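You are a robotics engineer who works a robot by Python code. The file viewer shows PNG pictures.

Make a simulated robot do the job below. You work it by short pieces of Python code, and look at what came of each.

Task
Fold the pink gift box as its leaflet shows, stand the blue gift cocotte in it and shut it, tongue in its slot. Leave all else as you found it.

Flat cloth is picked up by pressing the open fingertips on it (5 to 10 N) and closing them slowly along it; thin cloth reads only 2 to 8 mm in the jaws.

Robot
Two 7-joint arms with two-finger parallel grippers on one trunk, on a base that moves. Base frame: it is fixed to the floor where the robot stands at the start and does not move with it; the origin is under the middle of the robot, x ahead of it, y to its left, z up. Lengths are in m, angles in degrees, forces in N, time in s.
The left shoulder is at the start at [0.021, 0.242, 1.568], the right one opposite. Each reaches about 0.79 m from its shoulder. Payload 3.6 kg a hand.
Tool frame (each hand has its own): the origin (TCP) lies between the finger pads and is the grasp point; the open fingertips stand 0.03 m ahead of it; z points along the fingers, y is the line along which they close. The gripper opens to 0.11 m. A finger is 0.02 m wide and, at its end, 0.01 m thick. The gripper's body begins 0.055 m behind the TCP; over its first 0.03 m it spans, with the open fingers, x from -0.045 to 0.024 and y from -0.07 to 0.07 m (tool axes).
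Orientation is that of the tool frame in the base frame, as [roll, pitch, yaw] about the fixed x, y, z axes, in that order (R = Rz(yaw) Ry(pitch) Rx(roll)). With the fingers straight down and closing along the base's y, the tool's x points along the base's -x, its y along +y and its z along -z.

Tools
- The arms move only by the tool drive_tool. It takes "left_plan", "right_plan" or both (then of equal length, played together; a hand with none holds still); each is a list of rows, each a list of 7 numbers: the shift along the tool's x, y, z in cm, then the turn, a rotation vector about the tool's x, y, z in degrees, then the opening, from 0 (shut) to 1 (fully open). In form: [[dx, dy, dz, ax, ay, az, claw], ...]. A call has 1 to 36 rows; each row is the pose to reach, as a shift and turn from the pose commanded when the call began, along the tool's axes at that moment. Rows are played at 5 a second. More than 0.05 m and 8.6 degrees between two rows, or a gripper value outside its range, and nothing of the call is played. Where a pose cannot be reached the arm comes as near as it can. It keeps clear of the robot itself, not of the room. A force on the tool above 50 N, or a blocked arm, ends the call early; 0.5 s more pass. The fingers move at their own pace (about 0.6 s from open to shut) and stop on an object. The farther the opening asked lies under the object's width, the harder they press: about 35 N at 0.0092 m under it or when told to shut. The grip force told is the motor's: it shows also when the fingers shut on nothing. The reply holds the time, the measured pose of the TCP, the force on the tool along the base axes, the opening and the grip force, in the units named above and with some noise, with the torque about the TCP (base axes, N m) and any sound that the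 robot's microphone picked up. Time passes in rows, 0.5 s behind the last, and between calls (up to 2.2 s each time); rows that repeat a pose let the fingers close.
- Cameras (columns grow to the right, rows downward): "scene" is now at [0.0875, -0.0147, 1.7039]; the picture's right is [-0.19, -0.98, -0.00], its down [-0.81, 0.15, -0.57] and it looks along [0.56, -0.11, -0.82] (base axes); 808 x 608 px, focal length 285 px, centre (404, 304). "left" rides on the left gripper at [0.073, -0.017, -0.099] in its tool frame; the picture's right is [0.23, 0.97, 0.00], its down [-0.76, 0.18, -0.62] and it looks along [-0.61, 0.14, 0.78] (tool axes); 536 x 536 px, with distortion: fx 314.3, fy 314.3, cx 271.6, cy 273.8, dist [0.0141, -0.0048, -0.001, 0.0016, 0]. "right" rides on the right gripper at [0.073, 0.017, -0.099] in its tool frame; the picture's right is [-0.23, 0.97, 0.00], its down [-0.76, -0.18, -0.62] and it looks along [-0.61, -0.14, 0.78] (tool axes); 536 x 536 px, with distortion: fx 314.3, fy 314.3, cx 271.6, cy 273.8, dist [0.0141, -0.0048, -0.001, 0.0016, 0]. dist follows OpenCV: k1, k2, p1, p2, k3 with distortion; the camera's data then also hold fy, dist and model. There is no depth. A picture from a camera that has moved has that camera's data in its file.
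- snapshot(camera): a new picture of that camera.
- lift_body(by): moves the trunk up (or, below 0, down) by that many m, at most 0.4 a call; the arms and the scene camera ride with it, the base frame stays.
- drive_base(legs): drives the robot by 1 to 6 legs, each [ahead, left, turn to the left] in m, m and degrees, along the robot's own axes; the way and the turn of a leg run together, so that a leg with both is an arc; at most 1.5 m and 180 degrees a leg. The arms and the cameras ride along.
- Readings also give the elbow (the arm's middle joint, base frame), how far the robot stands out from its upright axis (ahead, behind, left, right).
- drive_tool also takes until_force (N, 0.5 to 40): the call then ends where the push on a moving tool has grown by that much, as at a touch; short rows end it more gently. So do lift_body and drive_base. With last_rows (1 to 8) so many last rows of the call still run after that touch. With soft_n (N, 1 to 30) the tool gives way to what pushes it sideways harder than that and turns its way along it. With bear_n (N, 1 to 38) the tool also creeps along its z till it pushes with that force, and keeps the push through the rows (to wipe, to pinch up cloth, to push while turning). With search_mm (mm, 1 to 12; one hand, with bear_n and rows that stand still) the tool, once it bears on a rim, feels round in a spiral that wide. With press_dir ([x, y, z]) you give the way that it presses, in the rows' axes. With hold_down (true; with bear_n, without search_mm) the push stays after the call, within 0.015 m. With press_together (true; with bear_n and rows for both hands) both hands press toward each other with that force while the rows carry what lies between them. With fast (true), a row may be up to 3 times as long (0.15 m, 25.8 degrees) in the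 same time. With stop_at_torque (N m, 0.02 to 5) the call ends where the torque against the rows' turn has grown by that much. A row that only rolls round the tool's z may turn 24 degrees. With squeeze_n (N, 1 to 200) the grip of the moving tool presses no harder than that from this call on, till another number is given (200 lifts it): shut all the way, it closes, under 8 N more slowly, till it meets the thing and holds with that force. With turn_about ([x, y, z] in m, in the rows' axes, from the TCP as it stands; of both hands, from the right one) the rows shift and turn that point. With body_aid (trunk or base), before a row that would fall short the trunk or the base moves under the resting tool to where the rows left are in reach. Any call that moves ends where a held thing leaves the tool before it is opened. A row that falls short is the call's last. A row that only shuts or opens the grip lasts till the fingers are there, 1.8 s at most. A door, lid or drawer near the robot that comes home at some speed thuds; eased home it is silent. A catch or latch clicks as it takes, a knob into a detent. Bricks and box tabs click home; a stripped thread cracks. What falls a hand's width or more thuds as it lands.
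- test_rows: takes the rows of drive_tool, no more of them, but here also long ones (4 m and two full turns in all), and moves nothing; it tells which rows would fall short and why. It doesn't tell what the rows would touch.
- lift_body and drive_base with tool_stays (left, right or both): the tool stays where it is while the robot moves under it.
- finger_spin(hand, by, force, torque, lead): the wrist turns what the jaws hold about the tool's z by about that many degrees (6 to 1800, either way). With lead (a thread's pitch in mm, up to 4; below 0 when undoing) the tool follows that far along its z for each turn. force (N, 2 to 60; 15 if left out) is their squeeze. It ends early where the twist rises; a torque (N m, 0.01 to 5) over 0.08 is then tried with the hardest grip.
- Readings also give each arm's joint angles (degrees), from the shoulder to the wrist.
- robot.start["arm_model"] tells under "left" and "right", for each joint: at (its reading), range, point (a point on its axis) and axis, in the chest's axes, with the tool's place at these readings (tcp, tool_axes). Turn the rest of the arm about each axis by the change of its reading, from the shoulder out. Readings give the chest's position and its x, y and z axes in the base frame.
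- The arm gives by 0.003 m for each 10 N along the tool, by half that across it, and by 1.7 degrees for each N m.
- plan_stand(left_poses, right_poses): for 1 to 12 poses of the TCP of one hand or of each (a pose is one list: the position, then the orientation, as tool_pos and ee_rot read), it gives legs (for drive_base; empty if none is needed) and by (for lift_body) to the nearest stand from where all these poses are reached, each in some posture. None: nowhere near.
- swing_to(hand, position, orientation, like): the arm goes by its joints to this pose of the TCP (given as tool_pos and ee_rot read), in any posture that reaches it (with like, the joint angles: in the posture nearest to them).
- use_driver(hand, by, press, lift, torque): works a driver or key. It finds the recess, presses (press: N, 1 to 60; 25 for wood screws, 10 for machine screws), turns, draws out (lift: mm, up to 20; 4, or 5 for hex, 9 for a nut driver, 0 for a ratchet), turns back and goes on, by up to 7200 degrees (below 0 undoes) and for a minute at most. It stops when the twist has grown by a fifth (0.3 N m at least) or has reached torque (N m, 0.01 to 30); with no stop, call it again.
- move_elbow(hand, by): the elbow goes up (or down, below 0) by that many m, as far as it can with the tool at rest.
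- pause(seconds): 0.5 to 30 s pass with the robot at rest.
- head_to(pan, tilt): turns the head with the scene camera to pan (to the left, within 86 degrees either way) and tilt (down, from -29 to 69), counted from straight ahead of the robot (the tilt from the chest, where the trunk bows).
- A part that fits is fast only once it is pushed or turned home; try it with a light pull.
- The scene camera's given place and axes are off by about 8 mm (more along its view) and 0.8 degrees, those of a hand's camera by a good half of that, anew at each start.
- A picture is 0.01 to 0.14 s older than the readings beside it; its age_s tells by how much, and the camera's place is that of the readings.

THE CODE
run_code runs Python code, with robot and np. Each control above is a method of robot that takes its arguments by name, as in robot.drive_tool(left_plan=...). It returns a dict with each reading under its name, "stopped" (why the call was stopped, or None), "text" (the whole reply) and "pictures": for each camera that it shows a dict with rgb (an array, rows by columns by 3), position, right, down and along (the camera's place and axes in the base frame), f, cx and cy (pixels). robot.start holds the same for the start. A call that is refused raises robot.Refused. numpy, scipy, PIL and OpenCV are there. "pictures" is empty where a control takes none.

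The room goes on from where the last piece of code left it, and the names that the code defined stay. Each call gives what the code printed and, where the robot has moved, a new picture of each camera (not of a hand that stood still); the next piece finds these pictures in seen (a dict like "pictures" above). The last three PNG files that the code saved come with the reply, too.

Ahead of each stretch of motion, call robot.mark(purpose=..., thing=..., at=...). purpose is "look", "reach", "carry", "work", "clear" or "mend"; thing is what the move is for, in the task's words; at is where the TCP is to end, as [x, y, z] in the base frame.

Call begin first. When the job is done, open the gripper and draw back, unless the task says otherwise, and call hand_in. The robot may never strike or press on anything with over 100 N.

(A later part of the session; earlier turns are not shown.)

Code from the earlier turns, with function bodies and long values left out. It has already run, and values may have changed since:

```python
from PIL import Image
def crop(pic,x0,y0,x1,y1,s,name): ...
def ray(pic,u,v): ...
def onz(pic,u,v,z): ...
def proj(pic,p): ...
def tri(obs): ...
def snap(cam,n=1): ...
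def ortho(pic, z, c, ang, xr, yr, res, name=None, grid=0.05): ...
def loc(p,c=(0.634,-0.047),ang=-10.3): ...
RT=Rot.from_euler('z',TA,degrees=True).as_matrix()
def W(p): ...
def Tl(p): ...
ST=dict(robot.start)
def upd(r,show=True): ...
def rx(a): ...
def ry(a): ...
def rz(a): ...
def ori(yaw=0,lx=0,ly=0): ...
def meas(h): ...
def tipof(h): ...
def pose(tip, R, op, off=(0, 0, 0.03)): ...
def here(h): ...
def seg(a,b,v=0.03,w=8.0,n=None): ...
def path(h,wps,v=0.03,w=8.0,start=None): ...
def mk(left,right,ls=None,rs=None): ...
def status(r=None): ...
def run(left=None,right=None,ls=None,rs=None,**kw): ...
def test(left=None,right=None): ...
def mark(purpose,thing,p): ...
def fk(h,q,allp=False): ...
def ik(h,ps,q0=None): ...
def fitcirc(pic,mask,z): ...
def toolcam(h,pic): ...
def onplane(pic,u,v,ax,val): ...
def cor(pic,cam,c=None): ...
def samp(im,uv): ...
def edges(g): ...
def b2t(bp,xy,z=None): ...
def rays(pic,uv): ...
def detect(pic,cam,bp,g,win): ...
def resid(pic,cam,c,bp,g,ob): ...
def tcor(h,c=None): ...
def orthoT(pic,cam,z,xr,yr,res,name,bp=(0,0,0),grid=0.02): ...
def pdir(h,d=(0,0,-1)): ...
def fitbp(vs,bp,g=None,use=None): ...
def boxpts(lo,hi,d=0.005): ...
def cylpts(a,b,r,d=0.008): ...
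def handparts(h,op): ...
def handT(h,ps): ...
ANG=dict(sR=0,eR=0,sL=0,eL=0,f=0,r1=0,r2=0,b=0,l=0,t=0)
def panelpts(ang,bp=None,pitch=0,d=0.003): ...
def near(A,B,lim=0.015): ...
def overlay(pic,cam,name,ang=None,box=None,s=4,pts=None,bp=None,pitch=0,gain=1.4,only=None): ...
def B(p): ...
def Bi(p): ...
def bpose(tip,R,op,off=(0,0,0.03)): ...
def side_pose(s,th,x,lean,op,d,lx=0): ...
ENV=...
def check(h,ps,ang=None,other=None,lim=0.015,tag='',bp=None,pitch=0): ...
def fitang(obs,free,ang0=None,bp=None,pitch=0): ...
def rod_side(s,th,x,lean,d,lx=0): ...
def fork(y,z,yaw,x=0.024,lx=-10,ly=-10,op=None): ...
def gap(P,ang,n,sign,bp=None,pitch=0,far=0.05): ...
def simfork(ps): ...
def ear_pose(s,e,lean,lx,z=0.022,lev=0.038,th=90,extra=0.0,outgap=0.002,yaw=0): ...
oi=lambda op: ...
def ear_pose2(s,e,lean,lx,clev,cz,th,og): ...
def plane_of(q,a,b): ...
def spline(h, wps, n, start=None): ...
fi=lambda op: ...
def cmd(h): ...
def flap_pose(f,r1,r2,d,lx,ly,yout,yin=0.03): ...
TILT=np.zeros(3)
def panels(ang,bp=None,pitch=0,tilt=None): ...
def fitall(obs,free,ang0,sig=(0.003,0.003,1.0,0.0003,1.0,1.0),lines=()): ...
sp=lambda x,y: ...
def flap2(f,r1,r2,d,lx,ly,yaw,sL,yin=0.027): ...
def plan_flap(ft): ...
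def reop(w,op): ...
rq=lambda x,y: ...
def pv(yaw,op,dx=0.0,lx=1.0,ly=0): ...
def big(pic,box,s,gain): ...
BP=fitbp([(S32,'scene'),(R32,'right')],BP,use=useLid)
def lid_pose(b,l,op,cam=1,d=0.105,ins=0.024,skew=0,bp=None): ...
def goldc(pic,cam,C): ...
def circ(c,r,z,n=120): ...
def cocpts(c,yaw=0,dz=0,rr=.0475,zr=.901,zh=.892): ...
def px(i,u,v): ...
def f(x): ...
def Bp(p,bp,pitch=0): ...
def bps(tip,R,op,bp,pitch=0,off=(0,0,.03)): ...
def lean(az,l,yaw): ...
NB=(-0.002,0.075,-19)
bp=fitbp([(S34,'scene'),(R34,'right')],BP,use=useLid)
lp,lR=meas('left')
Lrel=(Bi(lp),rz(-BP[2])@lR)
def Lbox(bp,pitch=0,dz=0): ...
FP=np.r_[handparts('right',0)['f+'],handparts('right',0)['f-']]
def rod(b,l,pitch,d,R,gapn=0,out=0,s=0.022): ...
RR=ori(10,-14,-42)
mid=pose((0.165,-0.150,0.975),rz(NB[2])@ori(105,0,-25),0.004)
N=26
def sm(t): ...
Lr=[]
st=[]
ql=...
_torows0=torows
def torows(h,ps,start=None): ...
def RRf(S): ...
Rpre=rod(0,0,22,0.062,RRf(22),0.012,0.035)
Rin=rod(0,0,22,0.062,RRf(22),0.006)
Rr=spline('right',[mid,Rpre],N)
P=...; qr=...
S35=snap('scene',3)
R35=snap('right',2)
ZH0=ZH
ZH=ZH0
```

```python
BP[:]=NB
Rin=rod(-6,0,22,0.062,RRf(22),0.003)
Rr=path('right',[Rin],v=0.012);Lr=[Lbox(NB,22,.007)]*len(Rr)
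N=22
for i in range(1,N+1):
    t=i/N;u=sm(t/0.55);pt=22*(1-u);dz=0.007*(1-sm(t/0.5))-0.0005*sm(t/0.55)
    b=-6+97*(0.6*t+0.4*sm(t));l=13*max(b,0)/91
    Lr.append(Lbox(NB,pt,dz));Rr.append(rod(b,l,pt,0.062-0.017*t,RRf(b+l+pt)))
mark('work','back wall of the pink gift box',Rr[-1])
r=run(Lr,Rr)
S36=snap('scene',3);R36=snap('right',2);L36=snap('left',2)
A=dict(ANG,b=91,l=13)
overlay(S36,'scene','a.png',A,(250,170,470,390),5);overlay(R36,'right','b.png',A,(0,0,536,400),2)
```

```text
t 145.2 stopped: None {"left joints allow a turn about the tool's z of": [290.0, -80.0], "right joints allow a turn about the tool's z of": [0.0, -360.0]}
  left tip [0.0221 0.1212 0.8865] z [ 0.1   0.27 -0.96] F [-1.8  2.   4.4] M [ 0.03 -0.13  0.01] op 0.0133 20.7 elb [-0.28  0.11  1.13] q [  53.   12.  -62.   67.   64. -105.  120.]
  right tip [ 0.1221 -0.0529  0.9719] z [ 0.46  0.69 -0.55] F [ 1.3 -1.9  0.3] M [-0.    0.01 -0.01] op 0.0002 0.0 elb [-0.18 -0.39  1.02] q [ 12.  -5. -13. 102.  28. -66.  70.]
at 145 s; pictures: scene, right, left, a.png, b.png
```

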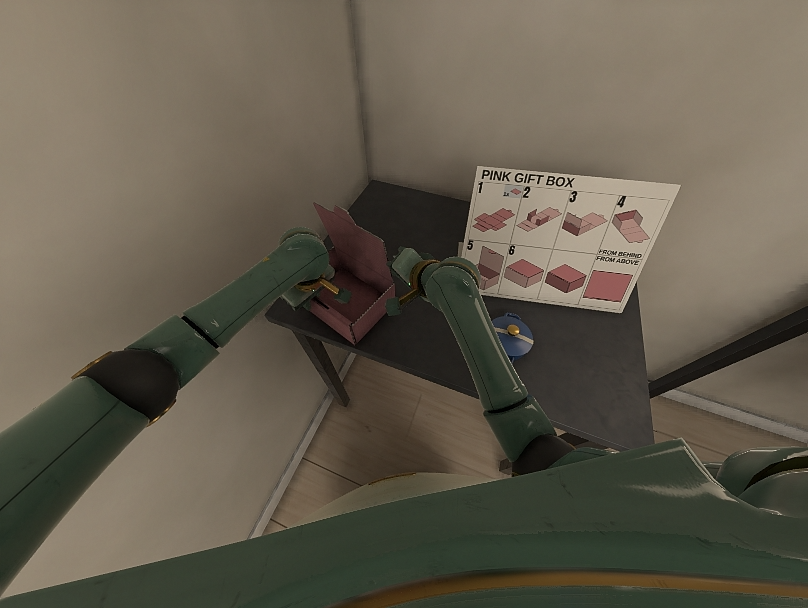

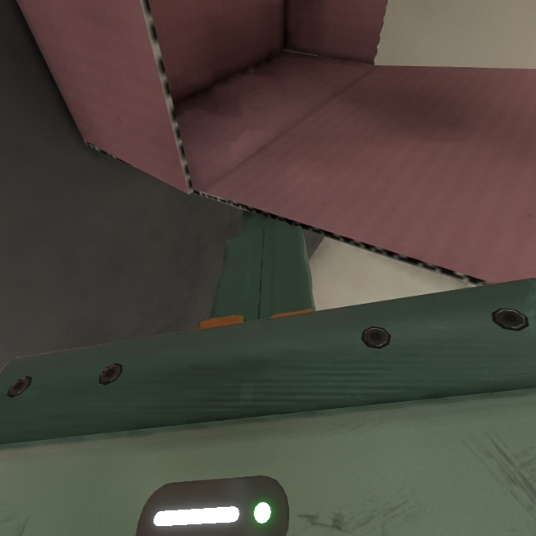

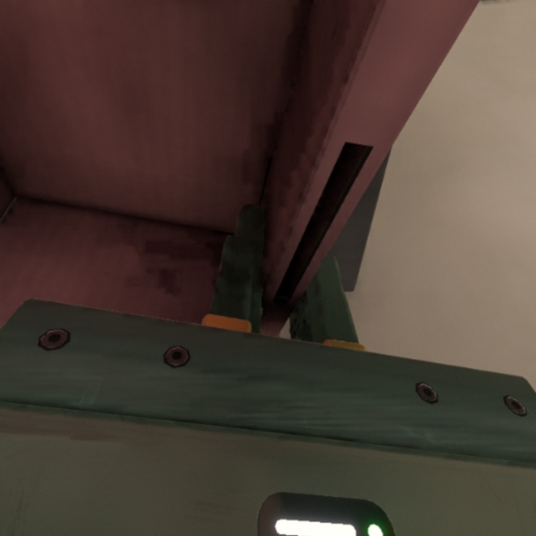

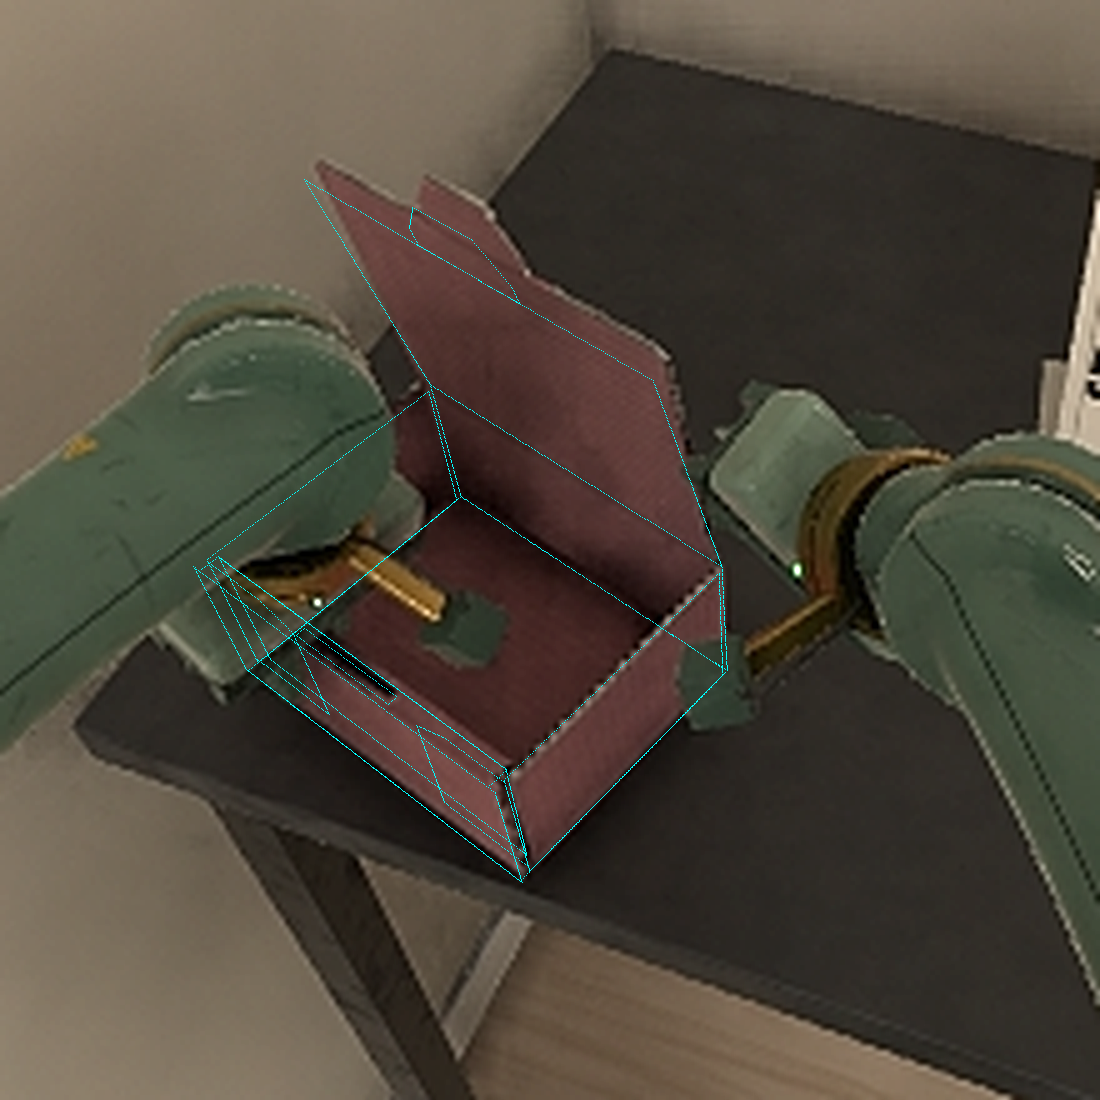

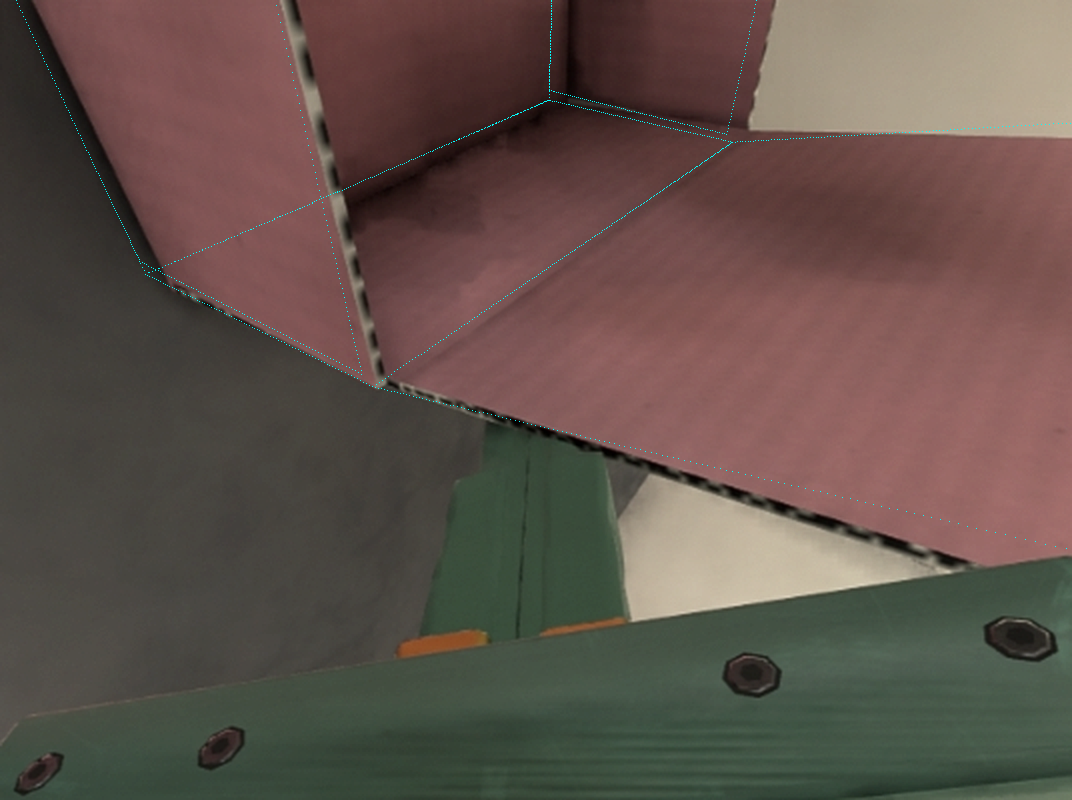

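```python
far=pose((-.3,.1,1.2),ori(),0)
for b,l in((45,2),(45,10),(40,2),(50,3)):
    for d in (0.11,0.125):
        for sk in (0,15):
            P=lid_pose(b,l,0.025,1,d,0.022,sk,NB);check('right',P,tag=(b,l,d,sk,ik('right',P,[27,16,-19,63,133,-39,127])[0]),other=far)
```

```text
(45, 2, 0.11, 0, array([ 29.,  17., -19.,  62., 135., -40., 130.])) |hand  |env body/leaf:2 |box 
(45, 2, 0.11, 15, array([ 38.,  25., -31.,  59., 130., -47., 148.])) |hand  |env body/leaf:1 cam/leaf:11 |box 
(45, 2, 0.125, 0, array([ 30.,  19., -19.,  62., 134., -40., 132.])) |hand  |env body/leaf:1 |box 
(45, 2, 0.125, 15, array([ 39.,  26., -31.,  58., 130., -48., 150.])) |hand  |env body/leaf:1 cam/leaf:9 |box 
(45, 10, 0.11, 0, array([ 27.,  18., -19.,  67., 130., -36., 126.])) |hand  |env body/leaf:16 |box 
(45, 10, 0.11, 15, array([ 36.,  28., -33.,  67., 123., -40., 148.])) |hand  |env body/leaf:13 |box 
(45, 10, 0.125, 0, array([ 28.,  19., -20.,  68., 130., -36., 128.])) |hand  |env body/leaf:15 |box 
(45, 10, 0.125, 15, array([ 37.,  29., -33.,  68., 123., -41., 150.])) |hand  |env body/leaf:11 |box 
(40, 2, 0.11, 0, array([ 31.,  16., -17.,  55., 138., -44., 131.])) |hand  |env body/leaf:1 cam/leaf:5 f+/leaf:16 |box 
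(40, 2, 0.11, 15, array([ 40.,  22., -28.,  49., 135., -54., 148.])) |hand  |env body/leaf:1 cam/leaf:2 f+/leaf:9 wrist/leaf:13 |box 
(40, 2, 0.125, 0, array([ 32.,  17., -18.,  54., 138., -44., 133.])) |hand  |env body/leaf:1 cam/leaf:2 f+/leaf:10 wrist/leaf:20 |box 
(40, 2, 0.125, 15, array([ 42.,  23., -28.,  48., 135., -55., 149.])) |hand  |env body/leaf:1 cam/leaf:1 f+/leaf:4 wrist/leaf:9 |box 
(50, 3, 0.11, 0, array([ 26.,  18., -20.,  68., 130., -35., 128.])) |hand  |env body/leaf:19 |box 
(50, 3, 0.11, 15, array([ 36.,  28., -34.,  68., 123., -40., 150.])) |hand  |env body/leaf:15 |box 
(50, 3, 0.125, 0, array([ 28.,  20., -21.,  69., 130., -35., 130.])) |hand  |env body/leaf:17 |box 
(50, 3, 0.125, 15, array([ 37.,  29., -34.,  68., 123., -41., 151.])) |hand  |env body/leaf:13 |box
at 145 s; pictures: none, as the robot has not moved
```

```python
Ra=[rod(91,l,0,0.045-(l-13)*0.0002,RRf(100)) for l in (19,25,30,31)]
Ra+=[rod(b,l,0,d,RRf(100)) for b,l,d in((91,22,.043),(84,18,.045),(74,16,.047),(63,14,.049),(53,12,.051))]
Ra+=[rod(46,11,0,.052,RRf(100),0,.004),rod(43,11,0,.053,RRf(100),0,.02)]
RK=lean(169,22,-11);KN=np.array([0.094,-0.348,0.911])
Kpre=pose(KN-RK[:,2]*0.045,RK,0.05,(0,0,0.021))
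w1=(Ra[-1][0]+[-0.03,-0.035,0.02],Ra[-1][1],0)
Rr=Ra+spline('right',[w1,Kpre],14,start=Ra[-1])
lp,lR=meas('left');lc=cmd('left')
Lw=bpose((-0.04,0.012,0.165),ori(90,-28,0),0.0)
Lr=[(lc[0],lc[1],0)]*10+[(lp,lR,0),(lp,lR,.03/.11),(lp,lR,.03/.11)]
Lr+=spline('left',[(lp-lR[:,2]*0.065,lR,.03/.11),Lw],12,start=Lr[-1])
check('left',(lp,lR,.013/.11),dict(ANG,b=91,l=27),Ra[3],tag='L vs lid')
P=panelpts(dict(ANG,b=91,l=27),None,0);print(near(handT('left',(lp,lR,.1)),{k:P[k] for k in('l','t')},0.05))
ql=qr=None
for i in range(3,25,2):
    a=ik('left',Lr[i],ql);c=ik('right',Rr[i],qr);ql,qr=a[0],c[0];print(i,a[:3],c[:3]);check('right',Rr[i],dict(ANG,b=46,l=12) if i>9 else None,Lr[i])
test(Lr,Rr)
```

```text
L vs lid |hand  |env  |box f+/f:1 f+/rim:2 f-/in:3 f-/rim:3 f+/eL:5 f-/eL:7
wrist/t:10 wrist/l:24 body/l:33
3 (array([  53.,   12.,  -62.,   66.,   64., -105.,  119.]), 0.0, array([-0.28,  0.11,  1.13])) (array([ 11.,  -6., -14., 102.,  27., -65.,  70.]), 0.0, array([-0.19, -0.4 ,  1.01]))
 |hand  |env  |box 
5 (array([  53.,   12.,  -62.,   66.,   64., -105.,  119.]), 0.0, array([-0.28,  0.11,  1.13])) (array([ 13.,  -4., -13., 100.,  30., -66.,  69.]), 0.0, array([-0.17, -0.4 ,  1.02]))
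 |hand  |env  |box 
7 (array([  53.,   12.,  -62.,   66.,   64., -105.,  119.]), 0.0, array([-0.28,  0.11,  1.13])) (array([ 19.,   1., -10.,  92.,  37., -61.,  64.]), 0.0, array([-0.13, -0.41,  1.02]))
 |hand  |env  |box 
9 (array([  53.,   12.,  -62.,   66.,   64., -105.,  119.]), 0.0, array([-0.28,  0.11,  1.13])) (array([ 22.,   5.,  -9.,  82.,  43., -54.,  57.]), 0.0, array([-0.11, -0.42,  1.03]))
 |hand  |env  |box 
11 (array([  53.,   12.,  -62.,   67.,   64., -105.,  119.]), 0.0, array([-0.28,  0.11,  1.13])) (array([ 18.,   8.,  -8.,  89.,  45., -57.,  58.]), 0.0, array([-0.12, -0.44,  1.02]))
 |hand  |env  |box 
13 (array([  53.,   13.,  -61.,   70.,   66., -109.,  122.]), 0.0, array([-0.28,  0.11,  1.13])) (array([ 12.,   9.,  -7.,  99.,  46., -62.,  62.]), 0.0, array([-0.14, -0.47,  1.02]))
 |hand  |env  |box 
15 (array([  54.,   13.,  -60.,   76.,   71., -117.,  128.]), 0.0, array([-0.28,  0.12,  1.13])) (array([ 10.,   9.,  -6., 107.,  42., -77.,  71.]), 0.0, array([-0.15, -0.47,  1.01]))
 |hand  |env  |box 
17 (array([  54.,   16.,  -58.,   82.,   75., -120.,  131.]), 0.0, array([-0.29,  0.13,  1.14])) (array([  8.,   8.,  -5., 113.,  41., -92.,  78.]), 0.0, array([-0.16, -0.47,  1.01]))
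 |hand  |env  |box 
19 (array([  52.,   21.,  -54.,   90.,   78., -117.,  129.]), 0.0, array([-0.32,  0.15,  1.13])) (array([   6.,    7.,   -4.,  119.,   41., -107.,   83.]), 0.0, array([-0.18, -0.47,  1.01]))
 |hand  |env  |box 
21 (array([  49.,   27.,  -48.,   98.,   81., -112.,  126.]), 0.0, array([-0.35,  0.17,  1.13])) (array([   4.,    4.,   -3.,  123.,   40., -122.,   86.]), 0.0, array([-0.19, -0.47,  1.01]))
 |hand  |env  |box 
23 (array([  44.,   32.,  -42.,  105.,   84., -105.,  122.]), 0.0, array([-0.38,  0.18,  1.12])) (array([   2.,    1.,   -1.,  127.,   39., -134.,   87.]), 0.0, array([-0.21, -0.46,  1.  ]))
 |hand  |env  |box 
test: every row is in reach
at 145 s; pictures: scene
```

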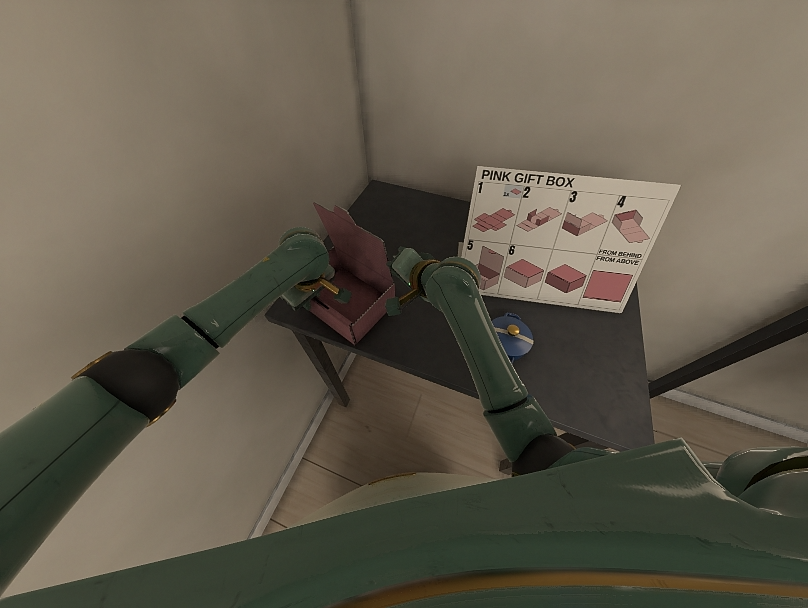

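```python
Lw=bpose((-0.04,0.003,0.16),ori(90,-22,-12),0.0)
print(ik('left',Lw))
Ra=[rod(91,l,0,0.045-(l-13)*0.0002,RRf(100)) for l in (19,25,28.5,29)]+Ra[4:]
mark('work','lid of the pink gift box',Ra[-1])
r=run(None,Ra)
L37a=snap('left',2);lpin=meas('left')
lp,lR=meas('left');lc=cmd('left')
Lr=[(lp,lR,.03/.11)]*3
Lr+=spline('left',[(lp-lR[:,2]*0.065,lR,.03/.11),Lw],11,start=Lr[-1])
Rr=spline('right',[w1,Kpre],14)
mark('reach','blue gift cocotte',Kpre)
r=run(Lr,Rr,lc)
S37=snap('scene',4);R37=snap('right',2);L37=snap('left',2)
A=dict(ANG,b=46,l=12)
overlay(S37,'scene','a.png',A,(250,170,470,390),5)
overlay(R37,'right','b.png',None,(100,0,450,330),3,np.r_[circ(KN,.0507,.8875,400),circ(KN,.0125,.911,200)])
```

```text
(array([  47.,   36.,  -53.,  113.,   77., -106.,  130.]), 0.0, array([-0.39,  0.19,  1.14]), array([-0.13,  0.08,  1.21]))
t 148.3 stopped: None {"right joints allow a turn about the tool's z of": [60.0, -360.0]}
  left tip [0.0217 0.1194 0.8854] z [ 0.1   0.27 -0.96] F [ 0.7 -0.6  2.8] M [ 0.17 -0.11  0.18] op 0.0133 20.7 elb [-0.28  0.11  1.12] q [  53.   12.  -62.   67.   64. -105.  120.]
  right tip [ 0.2196 -0.1035  0.9293] z [ 0.46  0.7  -0.54] F [-0.4 -0.4 -0.2] M [ 0.   -0.02 -0.02] op 0.0002 0.1 elb [-0.11 -0.43  1.03] q [ 20.   7.  -9.  84.  45. -54.  56.]
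t 151.6 stopped: None {"left joints allow a turn about the tool's z of": [310.0, -70.0], "right joints allow a turn about the tool's z of": [20.0, -310.0]}
  left tip [-0.0387  0.09    1.0124] z [ 0.42  0.07 -0.9 ] F [-0.2  0.6 -0.4] M [ 0.04 -0.01  0.  ] op 0.0 21.1 elb [-0.38  0.18  1.12] q [  44.   33.  -49.  114.   76. -111.  130.]
  right tip [ 0.0804 -0.3437  0.9456] z [ 0.37 -0.07 -0.93] F [-0.3 -0.6  0.4] M [-0.04  0.    0.01] op 0.0498 0.0 elb [-0.21 -0.47  1.  ] q [   1.    3.   -2.  128.   42. -141.   92.]
at 152 s; pictures: scene, right, left, a.png, b.png
```

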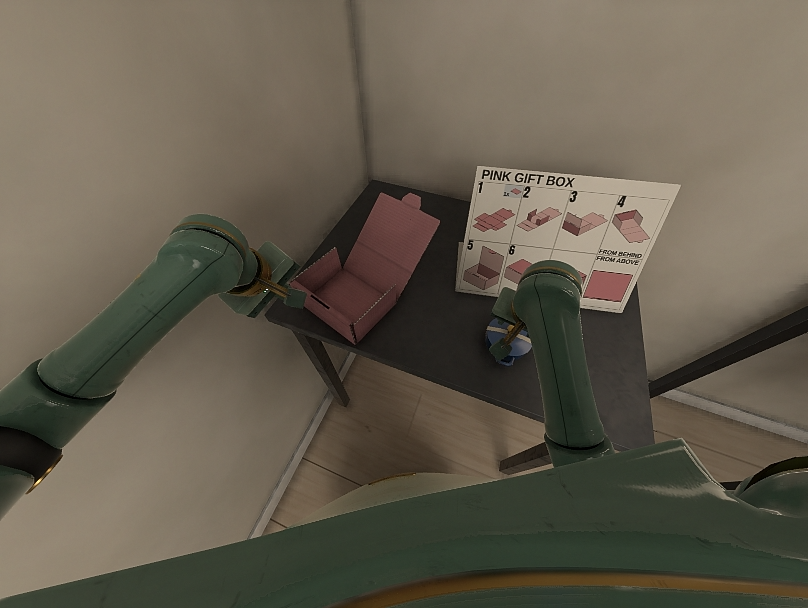

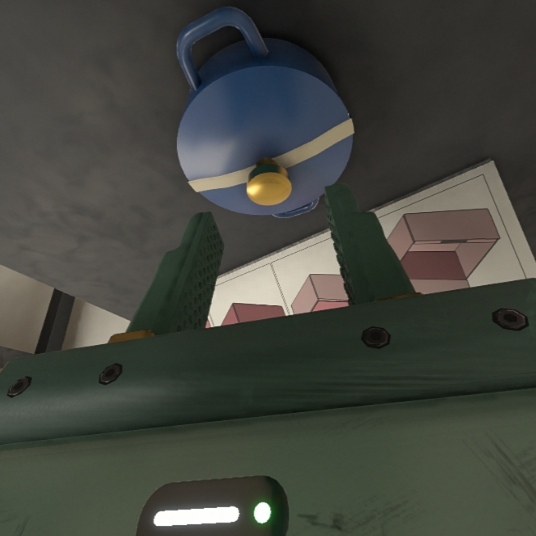

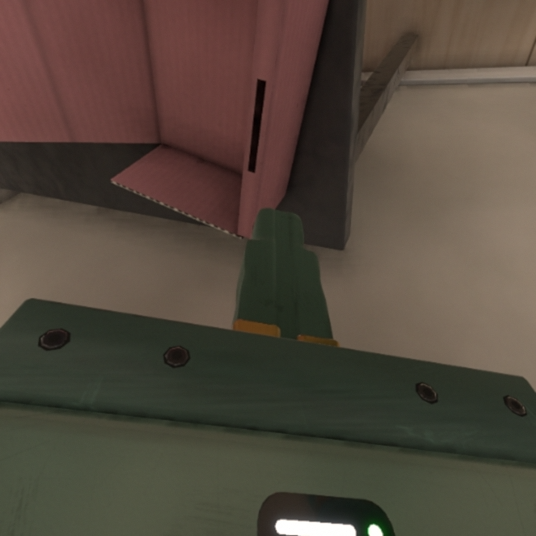

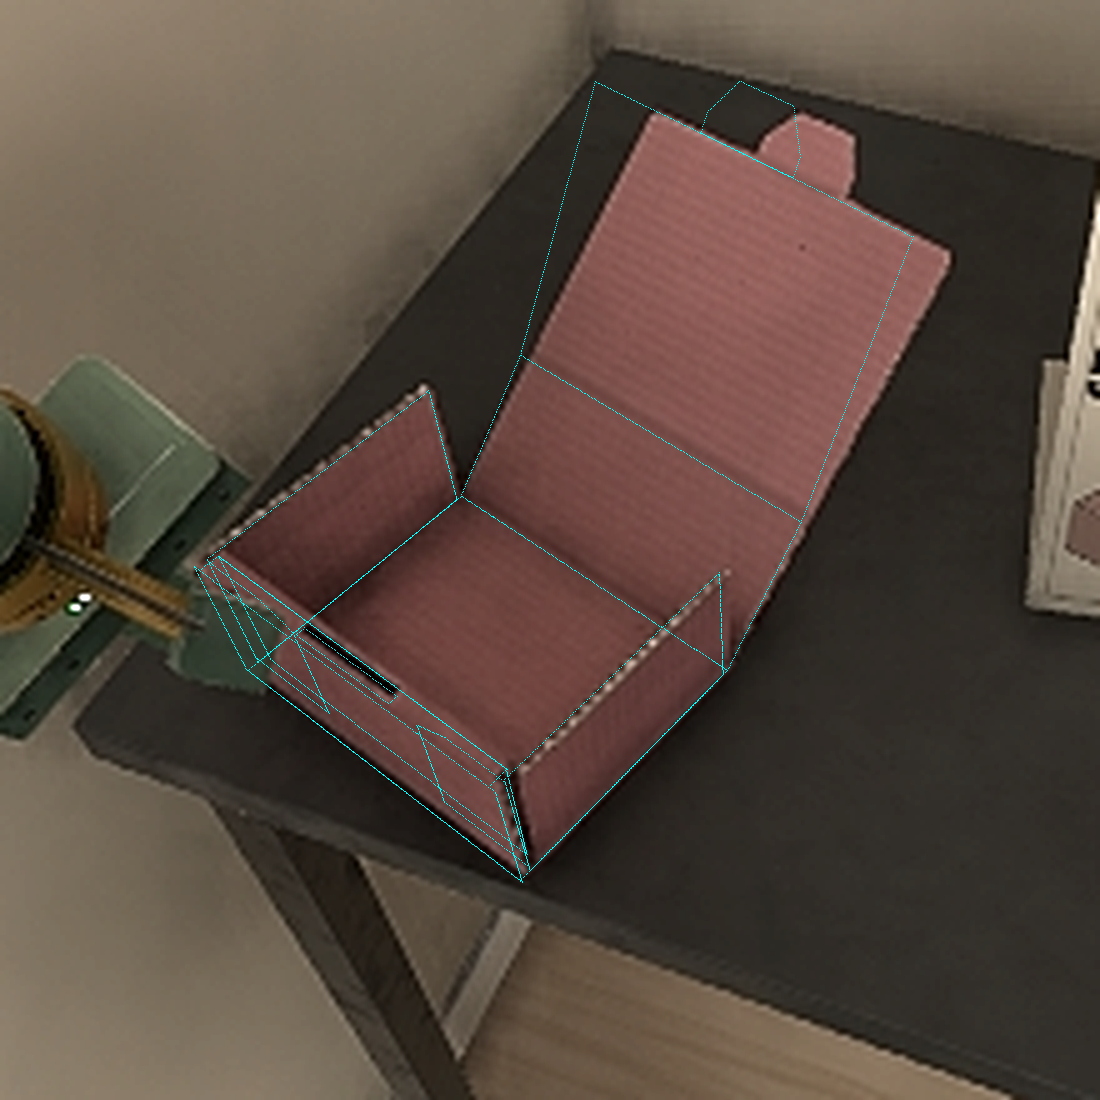

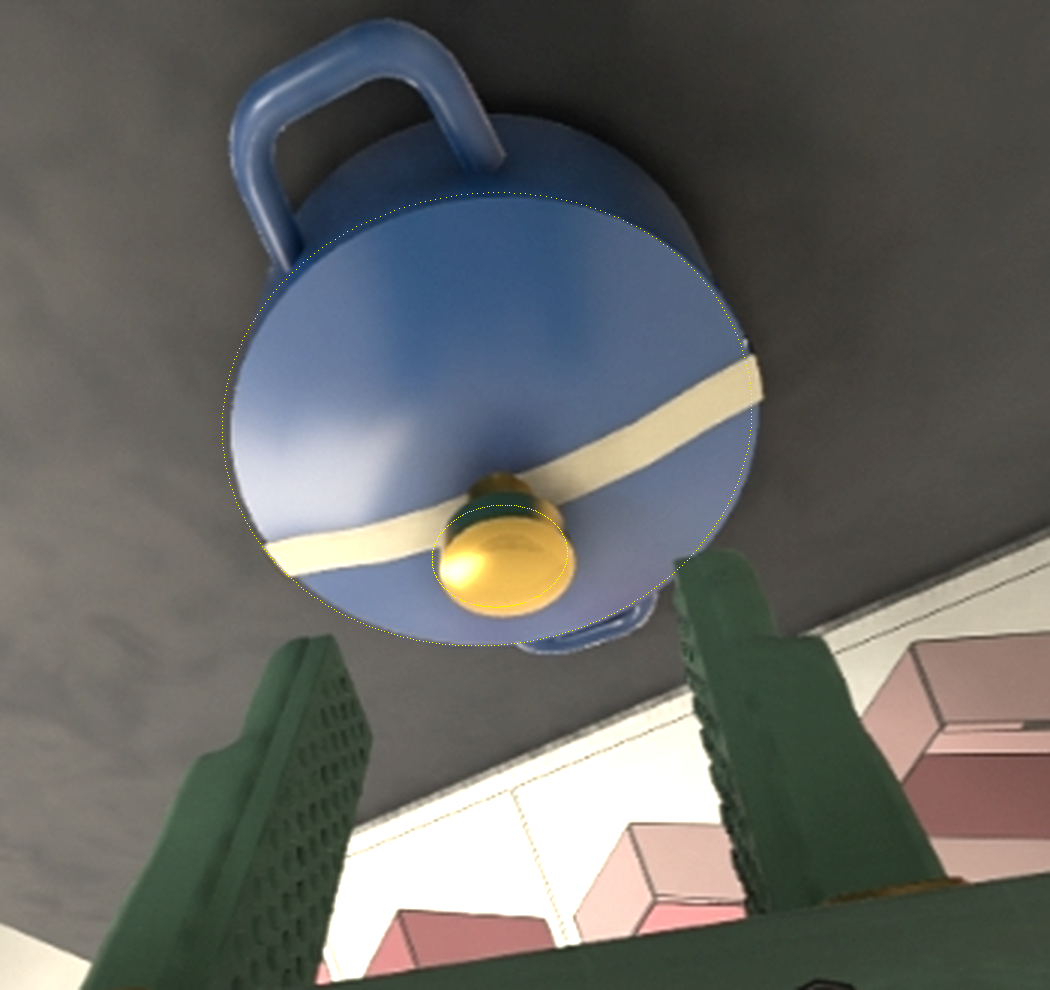

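```python
KN=np.array([0.0945,-0.3467,0.9095])
Kg=pose(KN,RK,0.042,(0,0,0.022))
r=run(None,path('right',[Kg],v=0.012)+[Kg,(Kg[0],RK,0)],squeeze_n=35)
F0=RT.T@ST['right_ft_force']
Ku=(Kg[0]+[0,0.002,0.03],RK,0)
mark('carry','blue gift cocotte',Ku)
r=run(None,seg((Kg[0],RK,0),Ku,n=4))
S38=snap('scene',2);R38=snap('right',1)
Image.fromarray(big(S38,(440,260,600,400),6,1.3)).save('a.png')
```

```text
t 153.5 stopped: None {'left_mean force': [0.13, -0.11, 0.31], 'right_mean force': [-0.32, 0.48, -0.08], "right joints allow a turn about the tool's z of": [50.0, -310.0]}
  left tip [-0.0386  0.0897  1.0126] z [ 0.42  0.07 -0.91] F [-0.   0.1  0. ] M [0.04 0.01 0.02] op 0.0 21.2 elb [-0.38  0.18  1.12] q [  45.   33.  -49.  114.   76. -111.  131.]
  right tip [ 0.098  -0.3492  0.9013] z [ 0.36 -0.07 -0.93] F [ 0.3  0.4 -0.5] M [-0.03  0.01  0.  ] op 0.0242 34.9 elb [-0.19 -0.51  1.01] q [   0.   11.   -5.  120.   39. -126.   91.]
t 154.8 stopped: None {"right joints allow a turn about the tool's z of": [30.0, -310.0]}
  left tip [-0.0382  0.0896  1.0126] z [ 0.42  0.07 -0.91] F [-0.2 -0.  -0.3] M [ 0.03 -0.03  0.02] op 0.0 20.9 elb [-0.38  0.18  1.12] q [  45.   33.  -49.  114.   76. -111.  131.]
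  right tip [ 0.0976 -0.3448  0.9317] z [ 0.37 -0.07 -0.93] F [ 0.1  0.  -6.3] M [-0.    0.06  0.02] op 0.0242 35.1 elb [-0.2  -0.48  1.  ] q [   2.    6.   -2.  124.   41. -136.   92.]
at 155 s; pictures: scene, right, a.png
```

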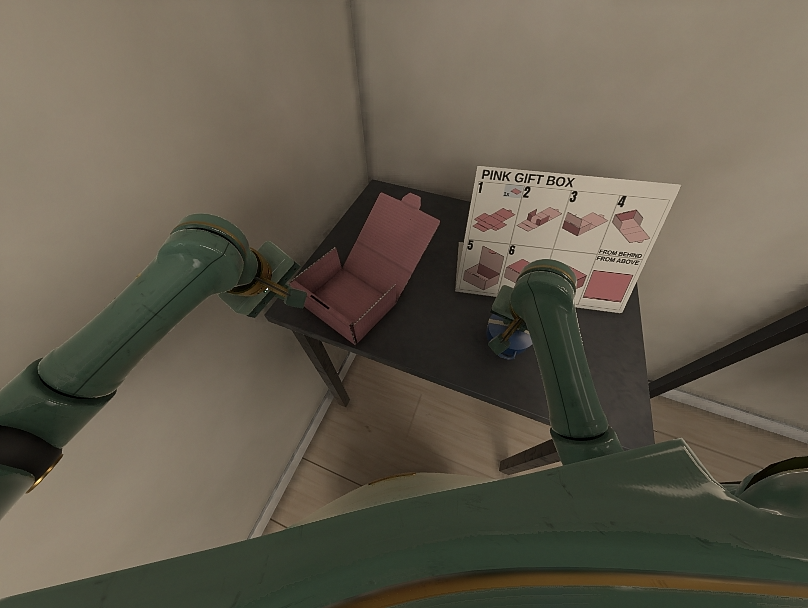

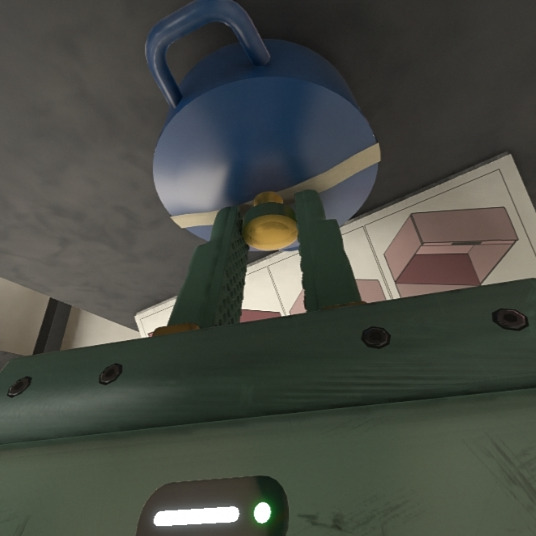

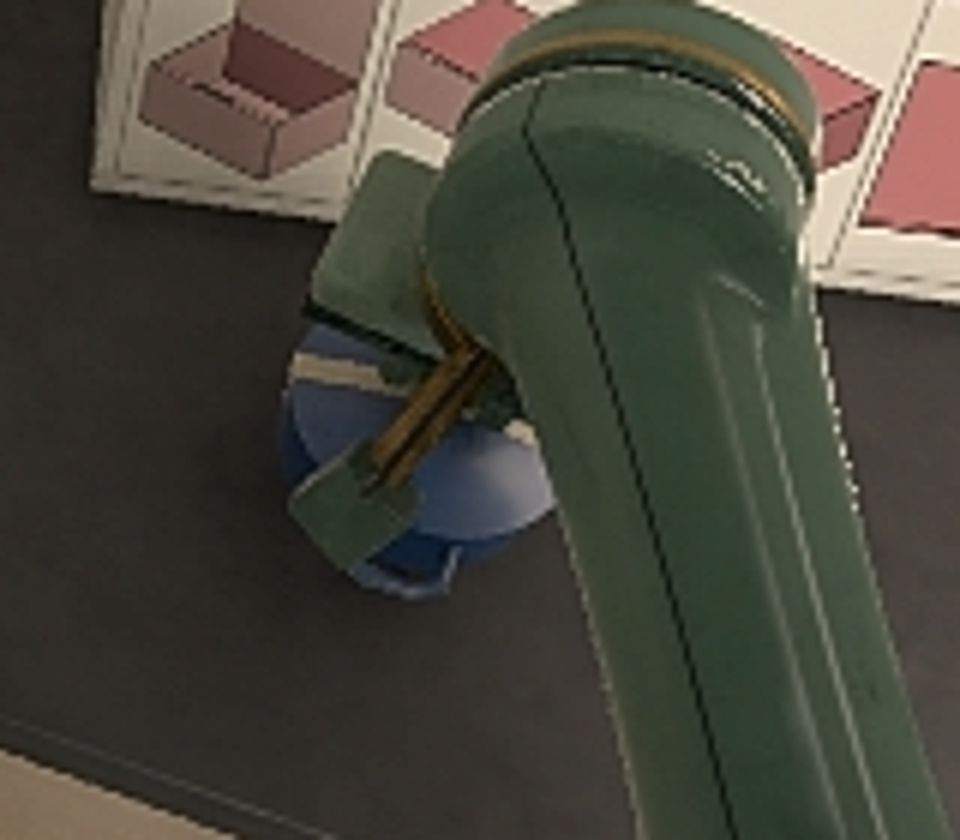

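```python
KD=B((0.080,0,0));
def kp(p,turn): return pose(p,rz(turn)@RK,0,(0,0,0.022))
wp=[kp((0.085,-0.25,1.0),18),kp((0.077,-0.10,1.02),52),kp((KD[0],KD[1]-0.012,1.012),73),kp((KD[0],KD[1],0.975),73),kp((KD[0],KD[1],0.922),73)]
Rr=spline('right',wp,24)
A=dict(ANG,b=42,l=1);PP=panelpts(A,None,0);qr=None
for i in range(1,24,2):
    c=ik('right',Rr[i],qr);qr=c[0];co=(ENV['coc']-[0.094,-0.348,0.9095])@(Rr[i][1]@RK.T).T+Rr[i][0]+Rr[i][1][:,2]*.022
    H=handT('right',(Rr[i][0],Rr[i][1],.22));H['coc']=co
    print(i,c[:3],near(H,PP,.02),near(H,handT('left',here('left')),.04),near(H,{'leaf':ENV['leaf']},.04))
test(None,Rr)
```

```text
1 (array([   7.,    1.,   -4.,  126.,   44., -144.,   89.]), 0.0, array([-0.19, -0.44,  1.01]))   
3 (array([  11.,   -4.,   -6.,  125.,   46., -150.,   87.]), 0.0, array([-0.18, -0.41,  1.01]))   
5 (array([  14.,   -6.,   -9.,  123.,   48., -152.,   84.]), 0.0, array([-0.17, -0.39,  1.02]))   
7 (array([  18.,   -7.,  -13.,  119.,   50., -152.,   80.]), 0.0, array([-0.16, -0.37,  1.02]))   
9 (array([  22.,   -7.,  -17.,  114.,   53., -149.,   76.]), 0.0, array([-0.14, -0.36,  1.03]))   
11 (array([  28.,   -6.,  -21.,  107.,   55., -144.,   70.]), 0.0, array([-0.12, -0.35,  1.04]))   
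13 (array([  33.,   -6.,  -25.,   99.,   55., -136.,   64.]), 0.0, array([-0.1 , -0.34,  1.06]))   
15 (array([  40.,   -8.,  -30.,   88.,   53., -126.,   57.]), 0.0, array([-0.08, -0.31,  1.08]))   
17 (array([  45.,  -10.,  -33.,   77.,   52., -117.,   49.]), 0.0, array([-0.07, -0.29,  1.11]))  body/body:37 
19 (array([  48.,  -11.,  -35.,   70.,   51., -109.,   42.]), 0.0, array([-0.07, -0.28,  1.12]))  body/body:29 
21 (array([ 47., -10., -38.,  64.,  47., -99.,  38.]), 0.0, array([-0.07, -0.29,  1.11])) coc/in:17 coc/rim:17 wrist/body:37 
23 (array([ 46., -10., -40.,  58.,  44., -90.,  34.]), 0.0, array([-0.07, -0.29,  1.11])) coc/floor:11 coc/in:17 wrist/body:37 
test: every row is in reach
at 155 s; pictures: scene
```

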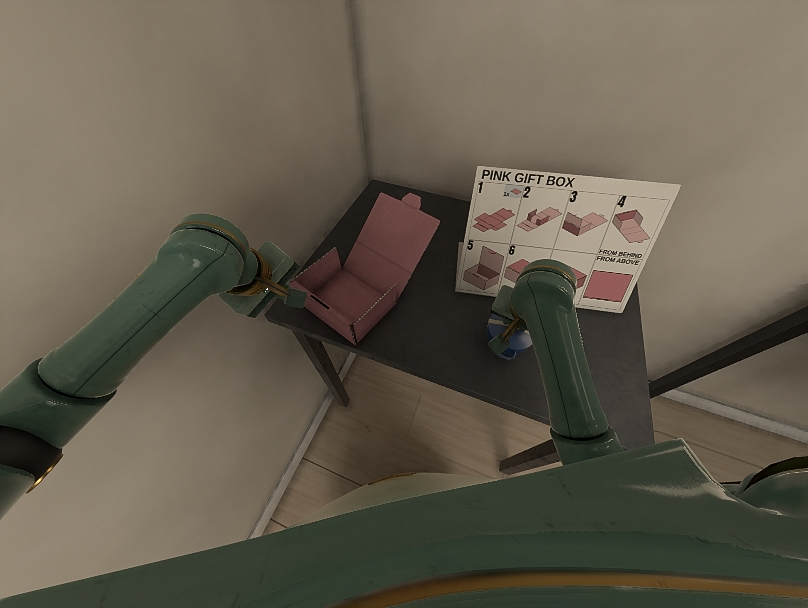

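```python
Kd=kp((KD[0],KD[1],0.9115),73)
mark('carry','blue gift cocotte',Kd)
r=run(None,Rr)
if not r['stopped']: r=run(None,path('right',[Kd],v=0.003),until_force=7)
S39=snap('scene',4);R39=snap('right',2);L39=snap('left',2)
overlay(S39,'scene','a.png',A,(250,170,470,390),5);overlay(L39,'left','b.png',A,(0,0,400,300),3)
```

```text
t 160.3 stopped: None {"right joints allow a turn about the tool's z of": [70.0, -220.0]}
  left tip [-0.0384  0.0906  1.0131] z [ 0.42  0.07 -0.91] F [0.1 0.3 0.3] M [-0.    0.02  0.01] op 0.0 20.8 elb [-0.38  0.18  1.12] q [  45.   33.  -49.  114.   76. -111.  131.]
  right tip [0.076  0.0505 0.9142] z [ 0.18  0.33 -0.93] F [ 0.2  0.1 -6.6] M [-0.03  0.03  0.  ] op 0.0242 34.7 elb [-0.07 -0.29  1.11] q [ 46. -10. -41.  58.  44. -90.  35.]
t 161.5 stopped: None {"right joints allow a turn about the tool's z of": [80.0, -220.0]}
  left tip [-0.0385  0.0906  1.0132] z [ 0.42  0.07 -0.91] F [ 0.5 -0.1 -0.2] M [ 0.   -0.01  0.01] op 0.0 21.5 elb [-0.38  0.18  1.12] q [  45.   33.  -49.  114.   76. -111.  131.]
  right tip [0.0755 0.0527 0.905 ] z [ 0.18  0.33 -0.93] F [-0.1  0.7 -5. ] M [ 0.   -0.01  0.01] op 0.0242 34.8 elb [-0.07 -0.29  1.11] q [ 46. -10. -42.  57.  43. -88.  34.]
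at 161 s; pictures: scene, right, a.png, b.png
```

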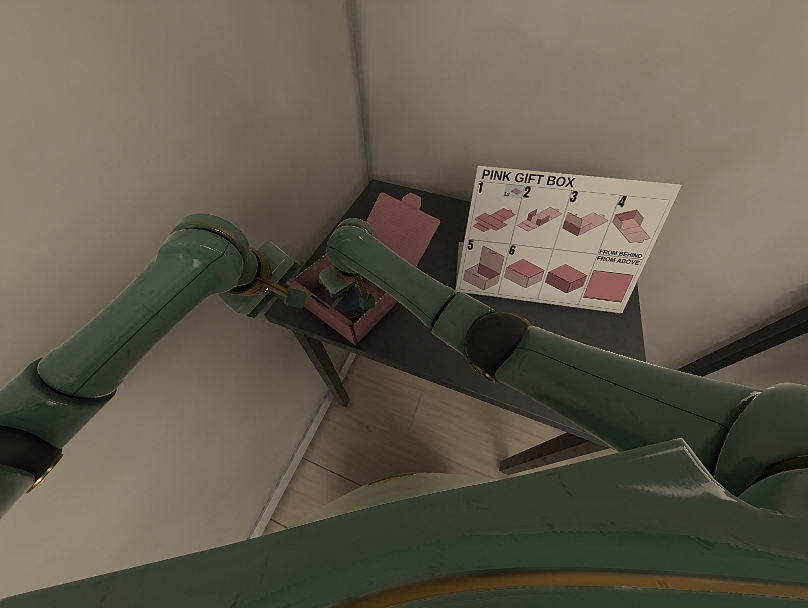

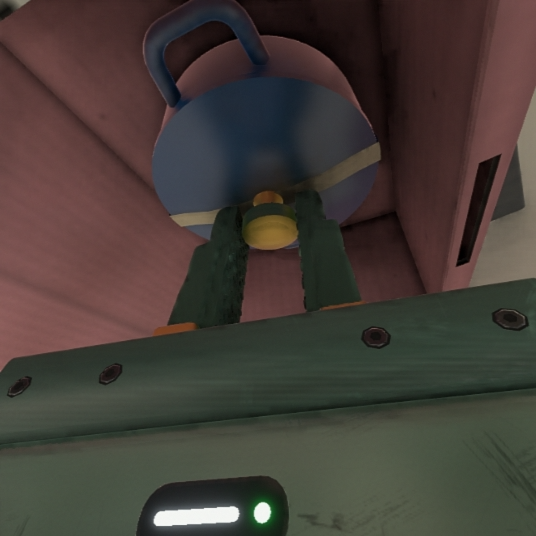

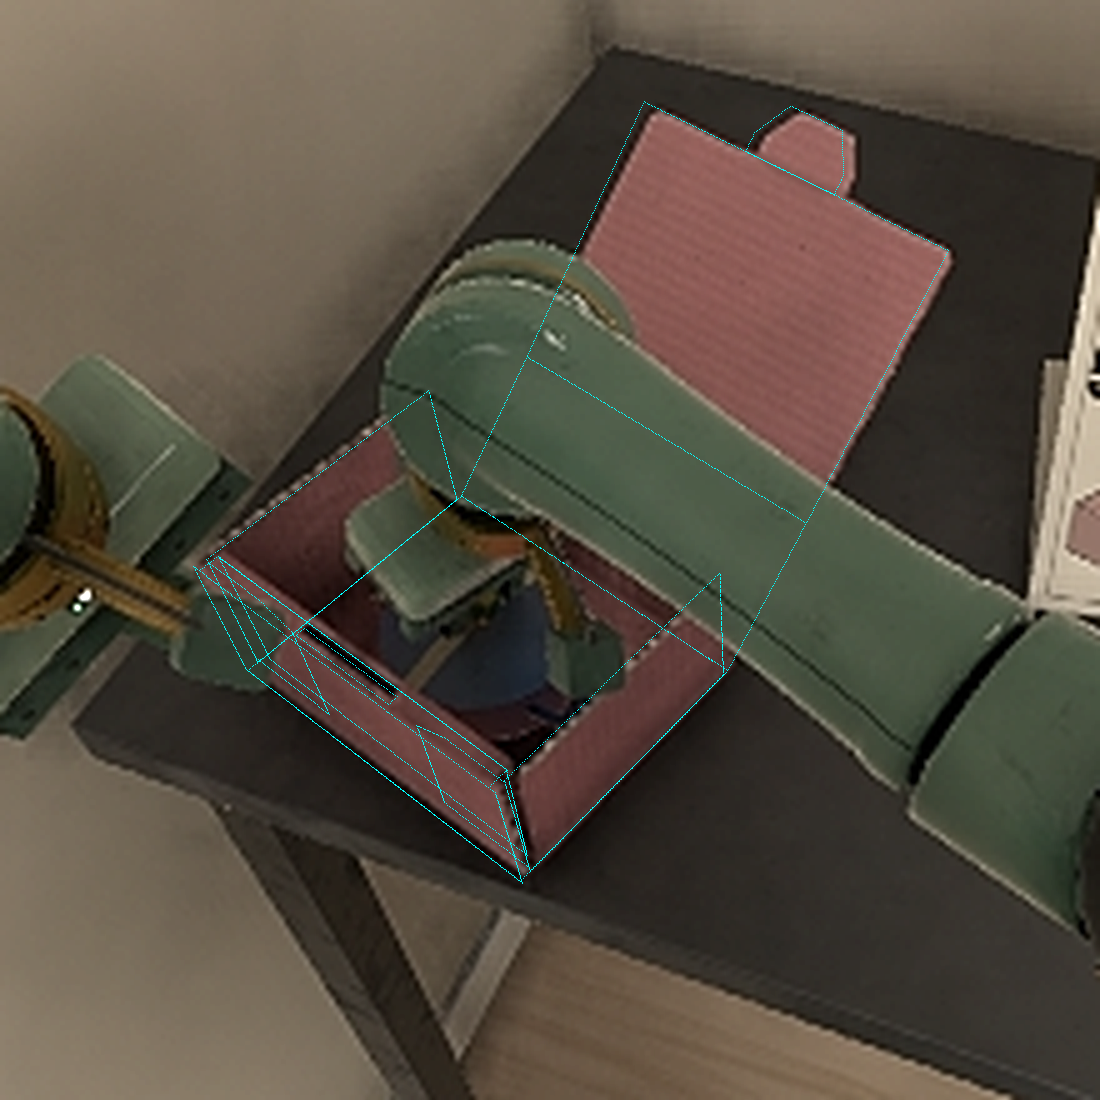

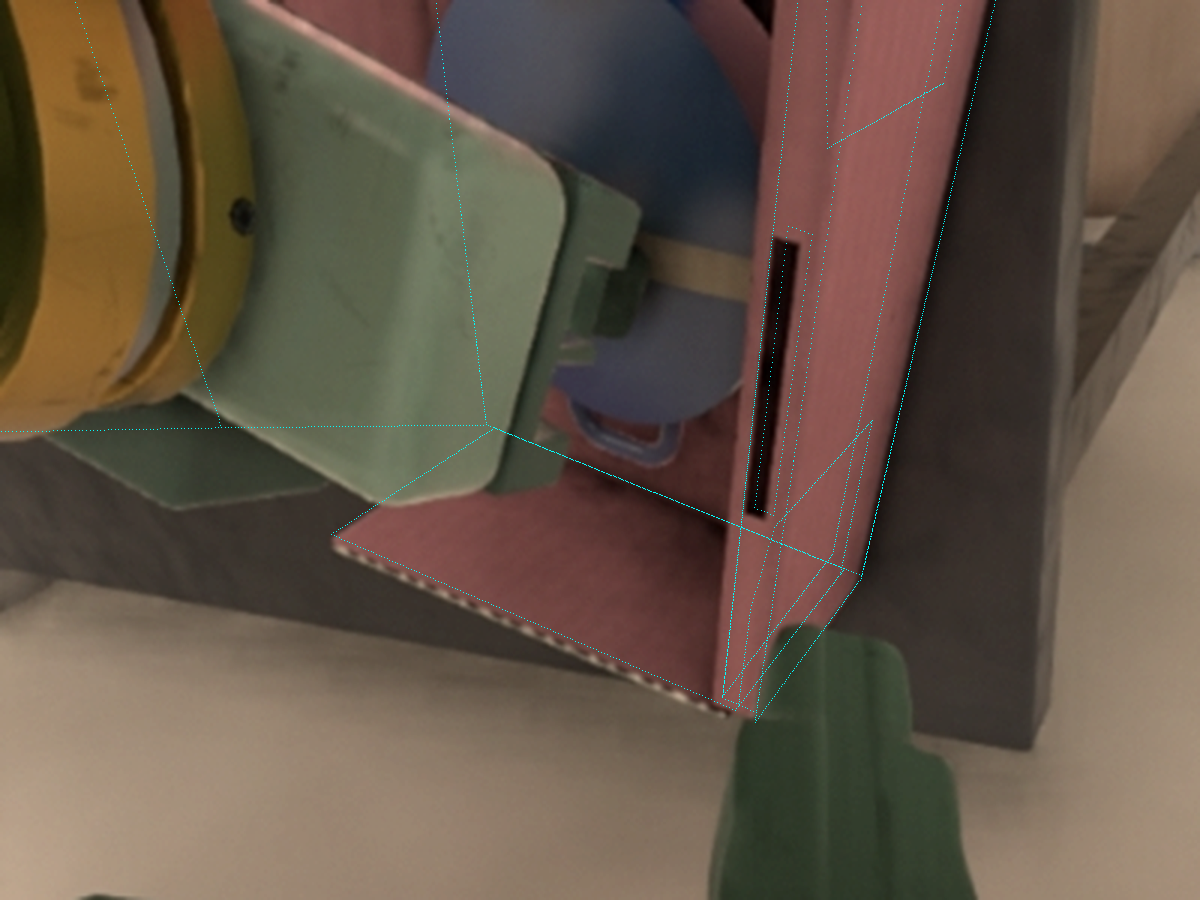

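```python
Image.fromarray(np.hstack([big(R39,(440,140,520,280),8,2),big(L39,(220,55,300,195),8,1.6)])).save('a.png')
qL,qR,qS=cor(L39,'left'),cor(R39,'right'),cor(S39,'scene')
for a,b in zip([(773,237),(798,244),(766,518),(747,514)],[(479,162),(501,154),(470,262),(456,266)]):
    p,e=tri([(qL,a[0]/3,a[1]/3),(qR,*b)]);print(Bi(p).round(4),e,Bi(onz(qL,a[0]/3,a[1]/3,ZH+.0845)).round(4),Bi(onz(qR,*b,ZH+.0845)).round(4))
sp=lambda u,v:(250+u/5,170+v/5)
obs=[(S37,'scene',sp(655,112),'l',(.147,.0963)),(S37,'scene',sp(952,255),'l',(.147,-.0963)),(S37,'scene',sp(808,114),'t',(.029,.016)),(S37,'scene',sp(855,137),'t',(.029,-.016)),(L37,'left',(70,141),'l',(0,.0963)),(L37,'left',(160,143.5),'b',(0,.0963))]
print(fitang(obs,['b','l'],A))
```

```text
[ 0.0107 -0.0274  0.0848] [0.0008, 0.0008] [ 0.0102 -0.0279  0.0845] [ 0.0107 -0.0259  0.0845]
[ 0.0056 -0.0275  0.0845] [0.0008, 0.0008] [ 0.005  -0.0282  0.0845] [ 0.0058 -0.0264  0.0845]
[0.0048 0.0309 0.0848] [0.0007, 0.0007] [0.0042 0.0304 0.0845] [0.0048 0.0328 0.0845]
[0.0098 0.0319 0.0847] [0.0007, 0.0007] [0.0092 0.0313 0.0845] [0.01   0.0335 0.0845]
{'b': 39.1, 'l': 0.9} [-0.1 -0.2  0.7  0.6 -1.5  0.5 -0.8  0.6  6.   0.3  3.4 -0.9]
{'sR': 90, 'eR': 90, 'sL': 90, 'eL': 90, 'f': 90, 'r1': 90, 'r2': 90, 'b': 39.1, 'l': 0.9, 't': 0}
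at 161 s; pictures: a.png
```

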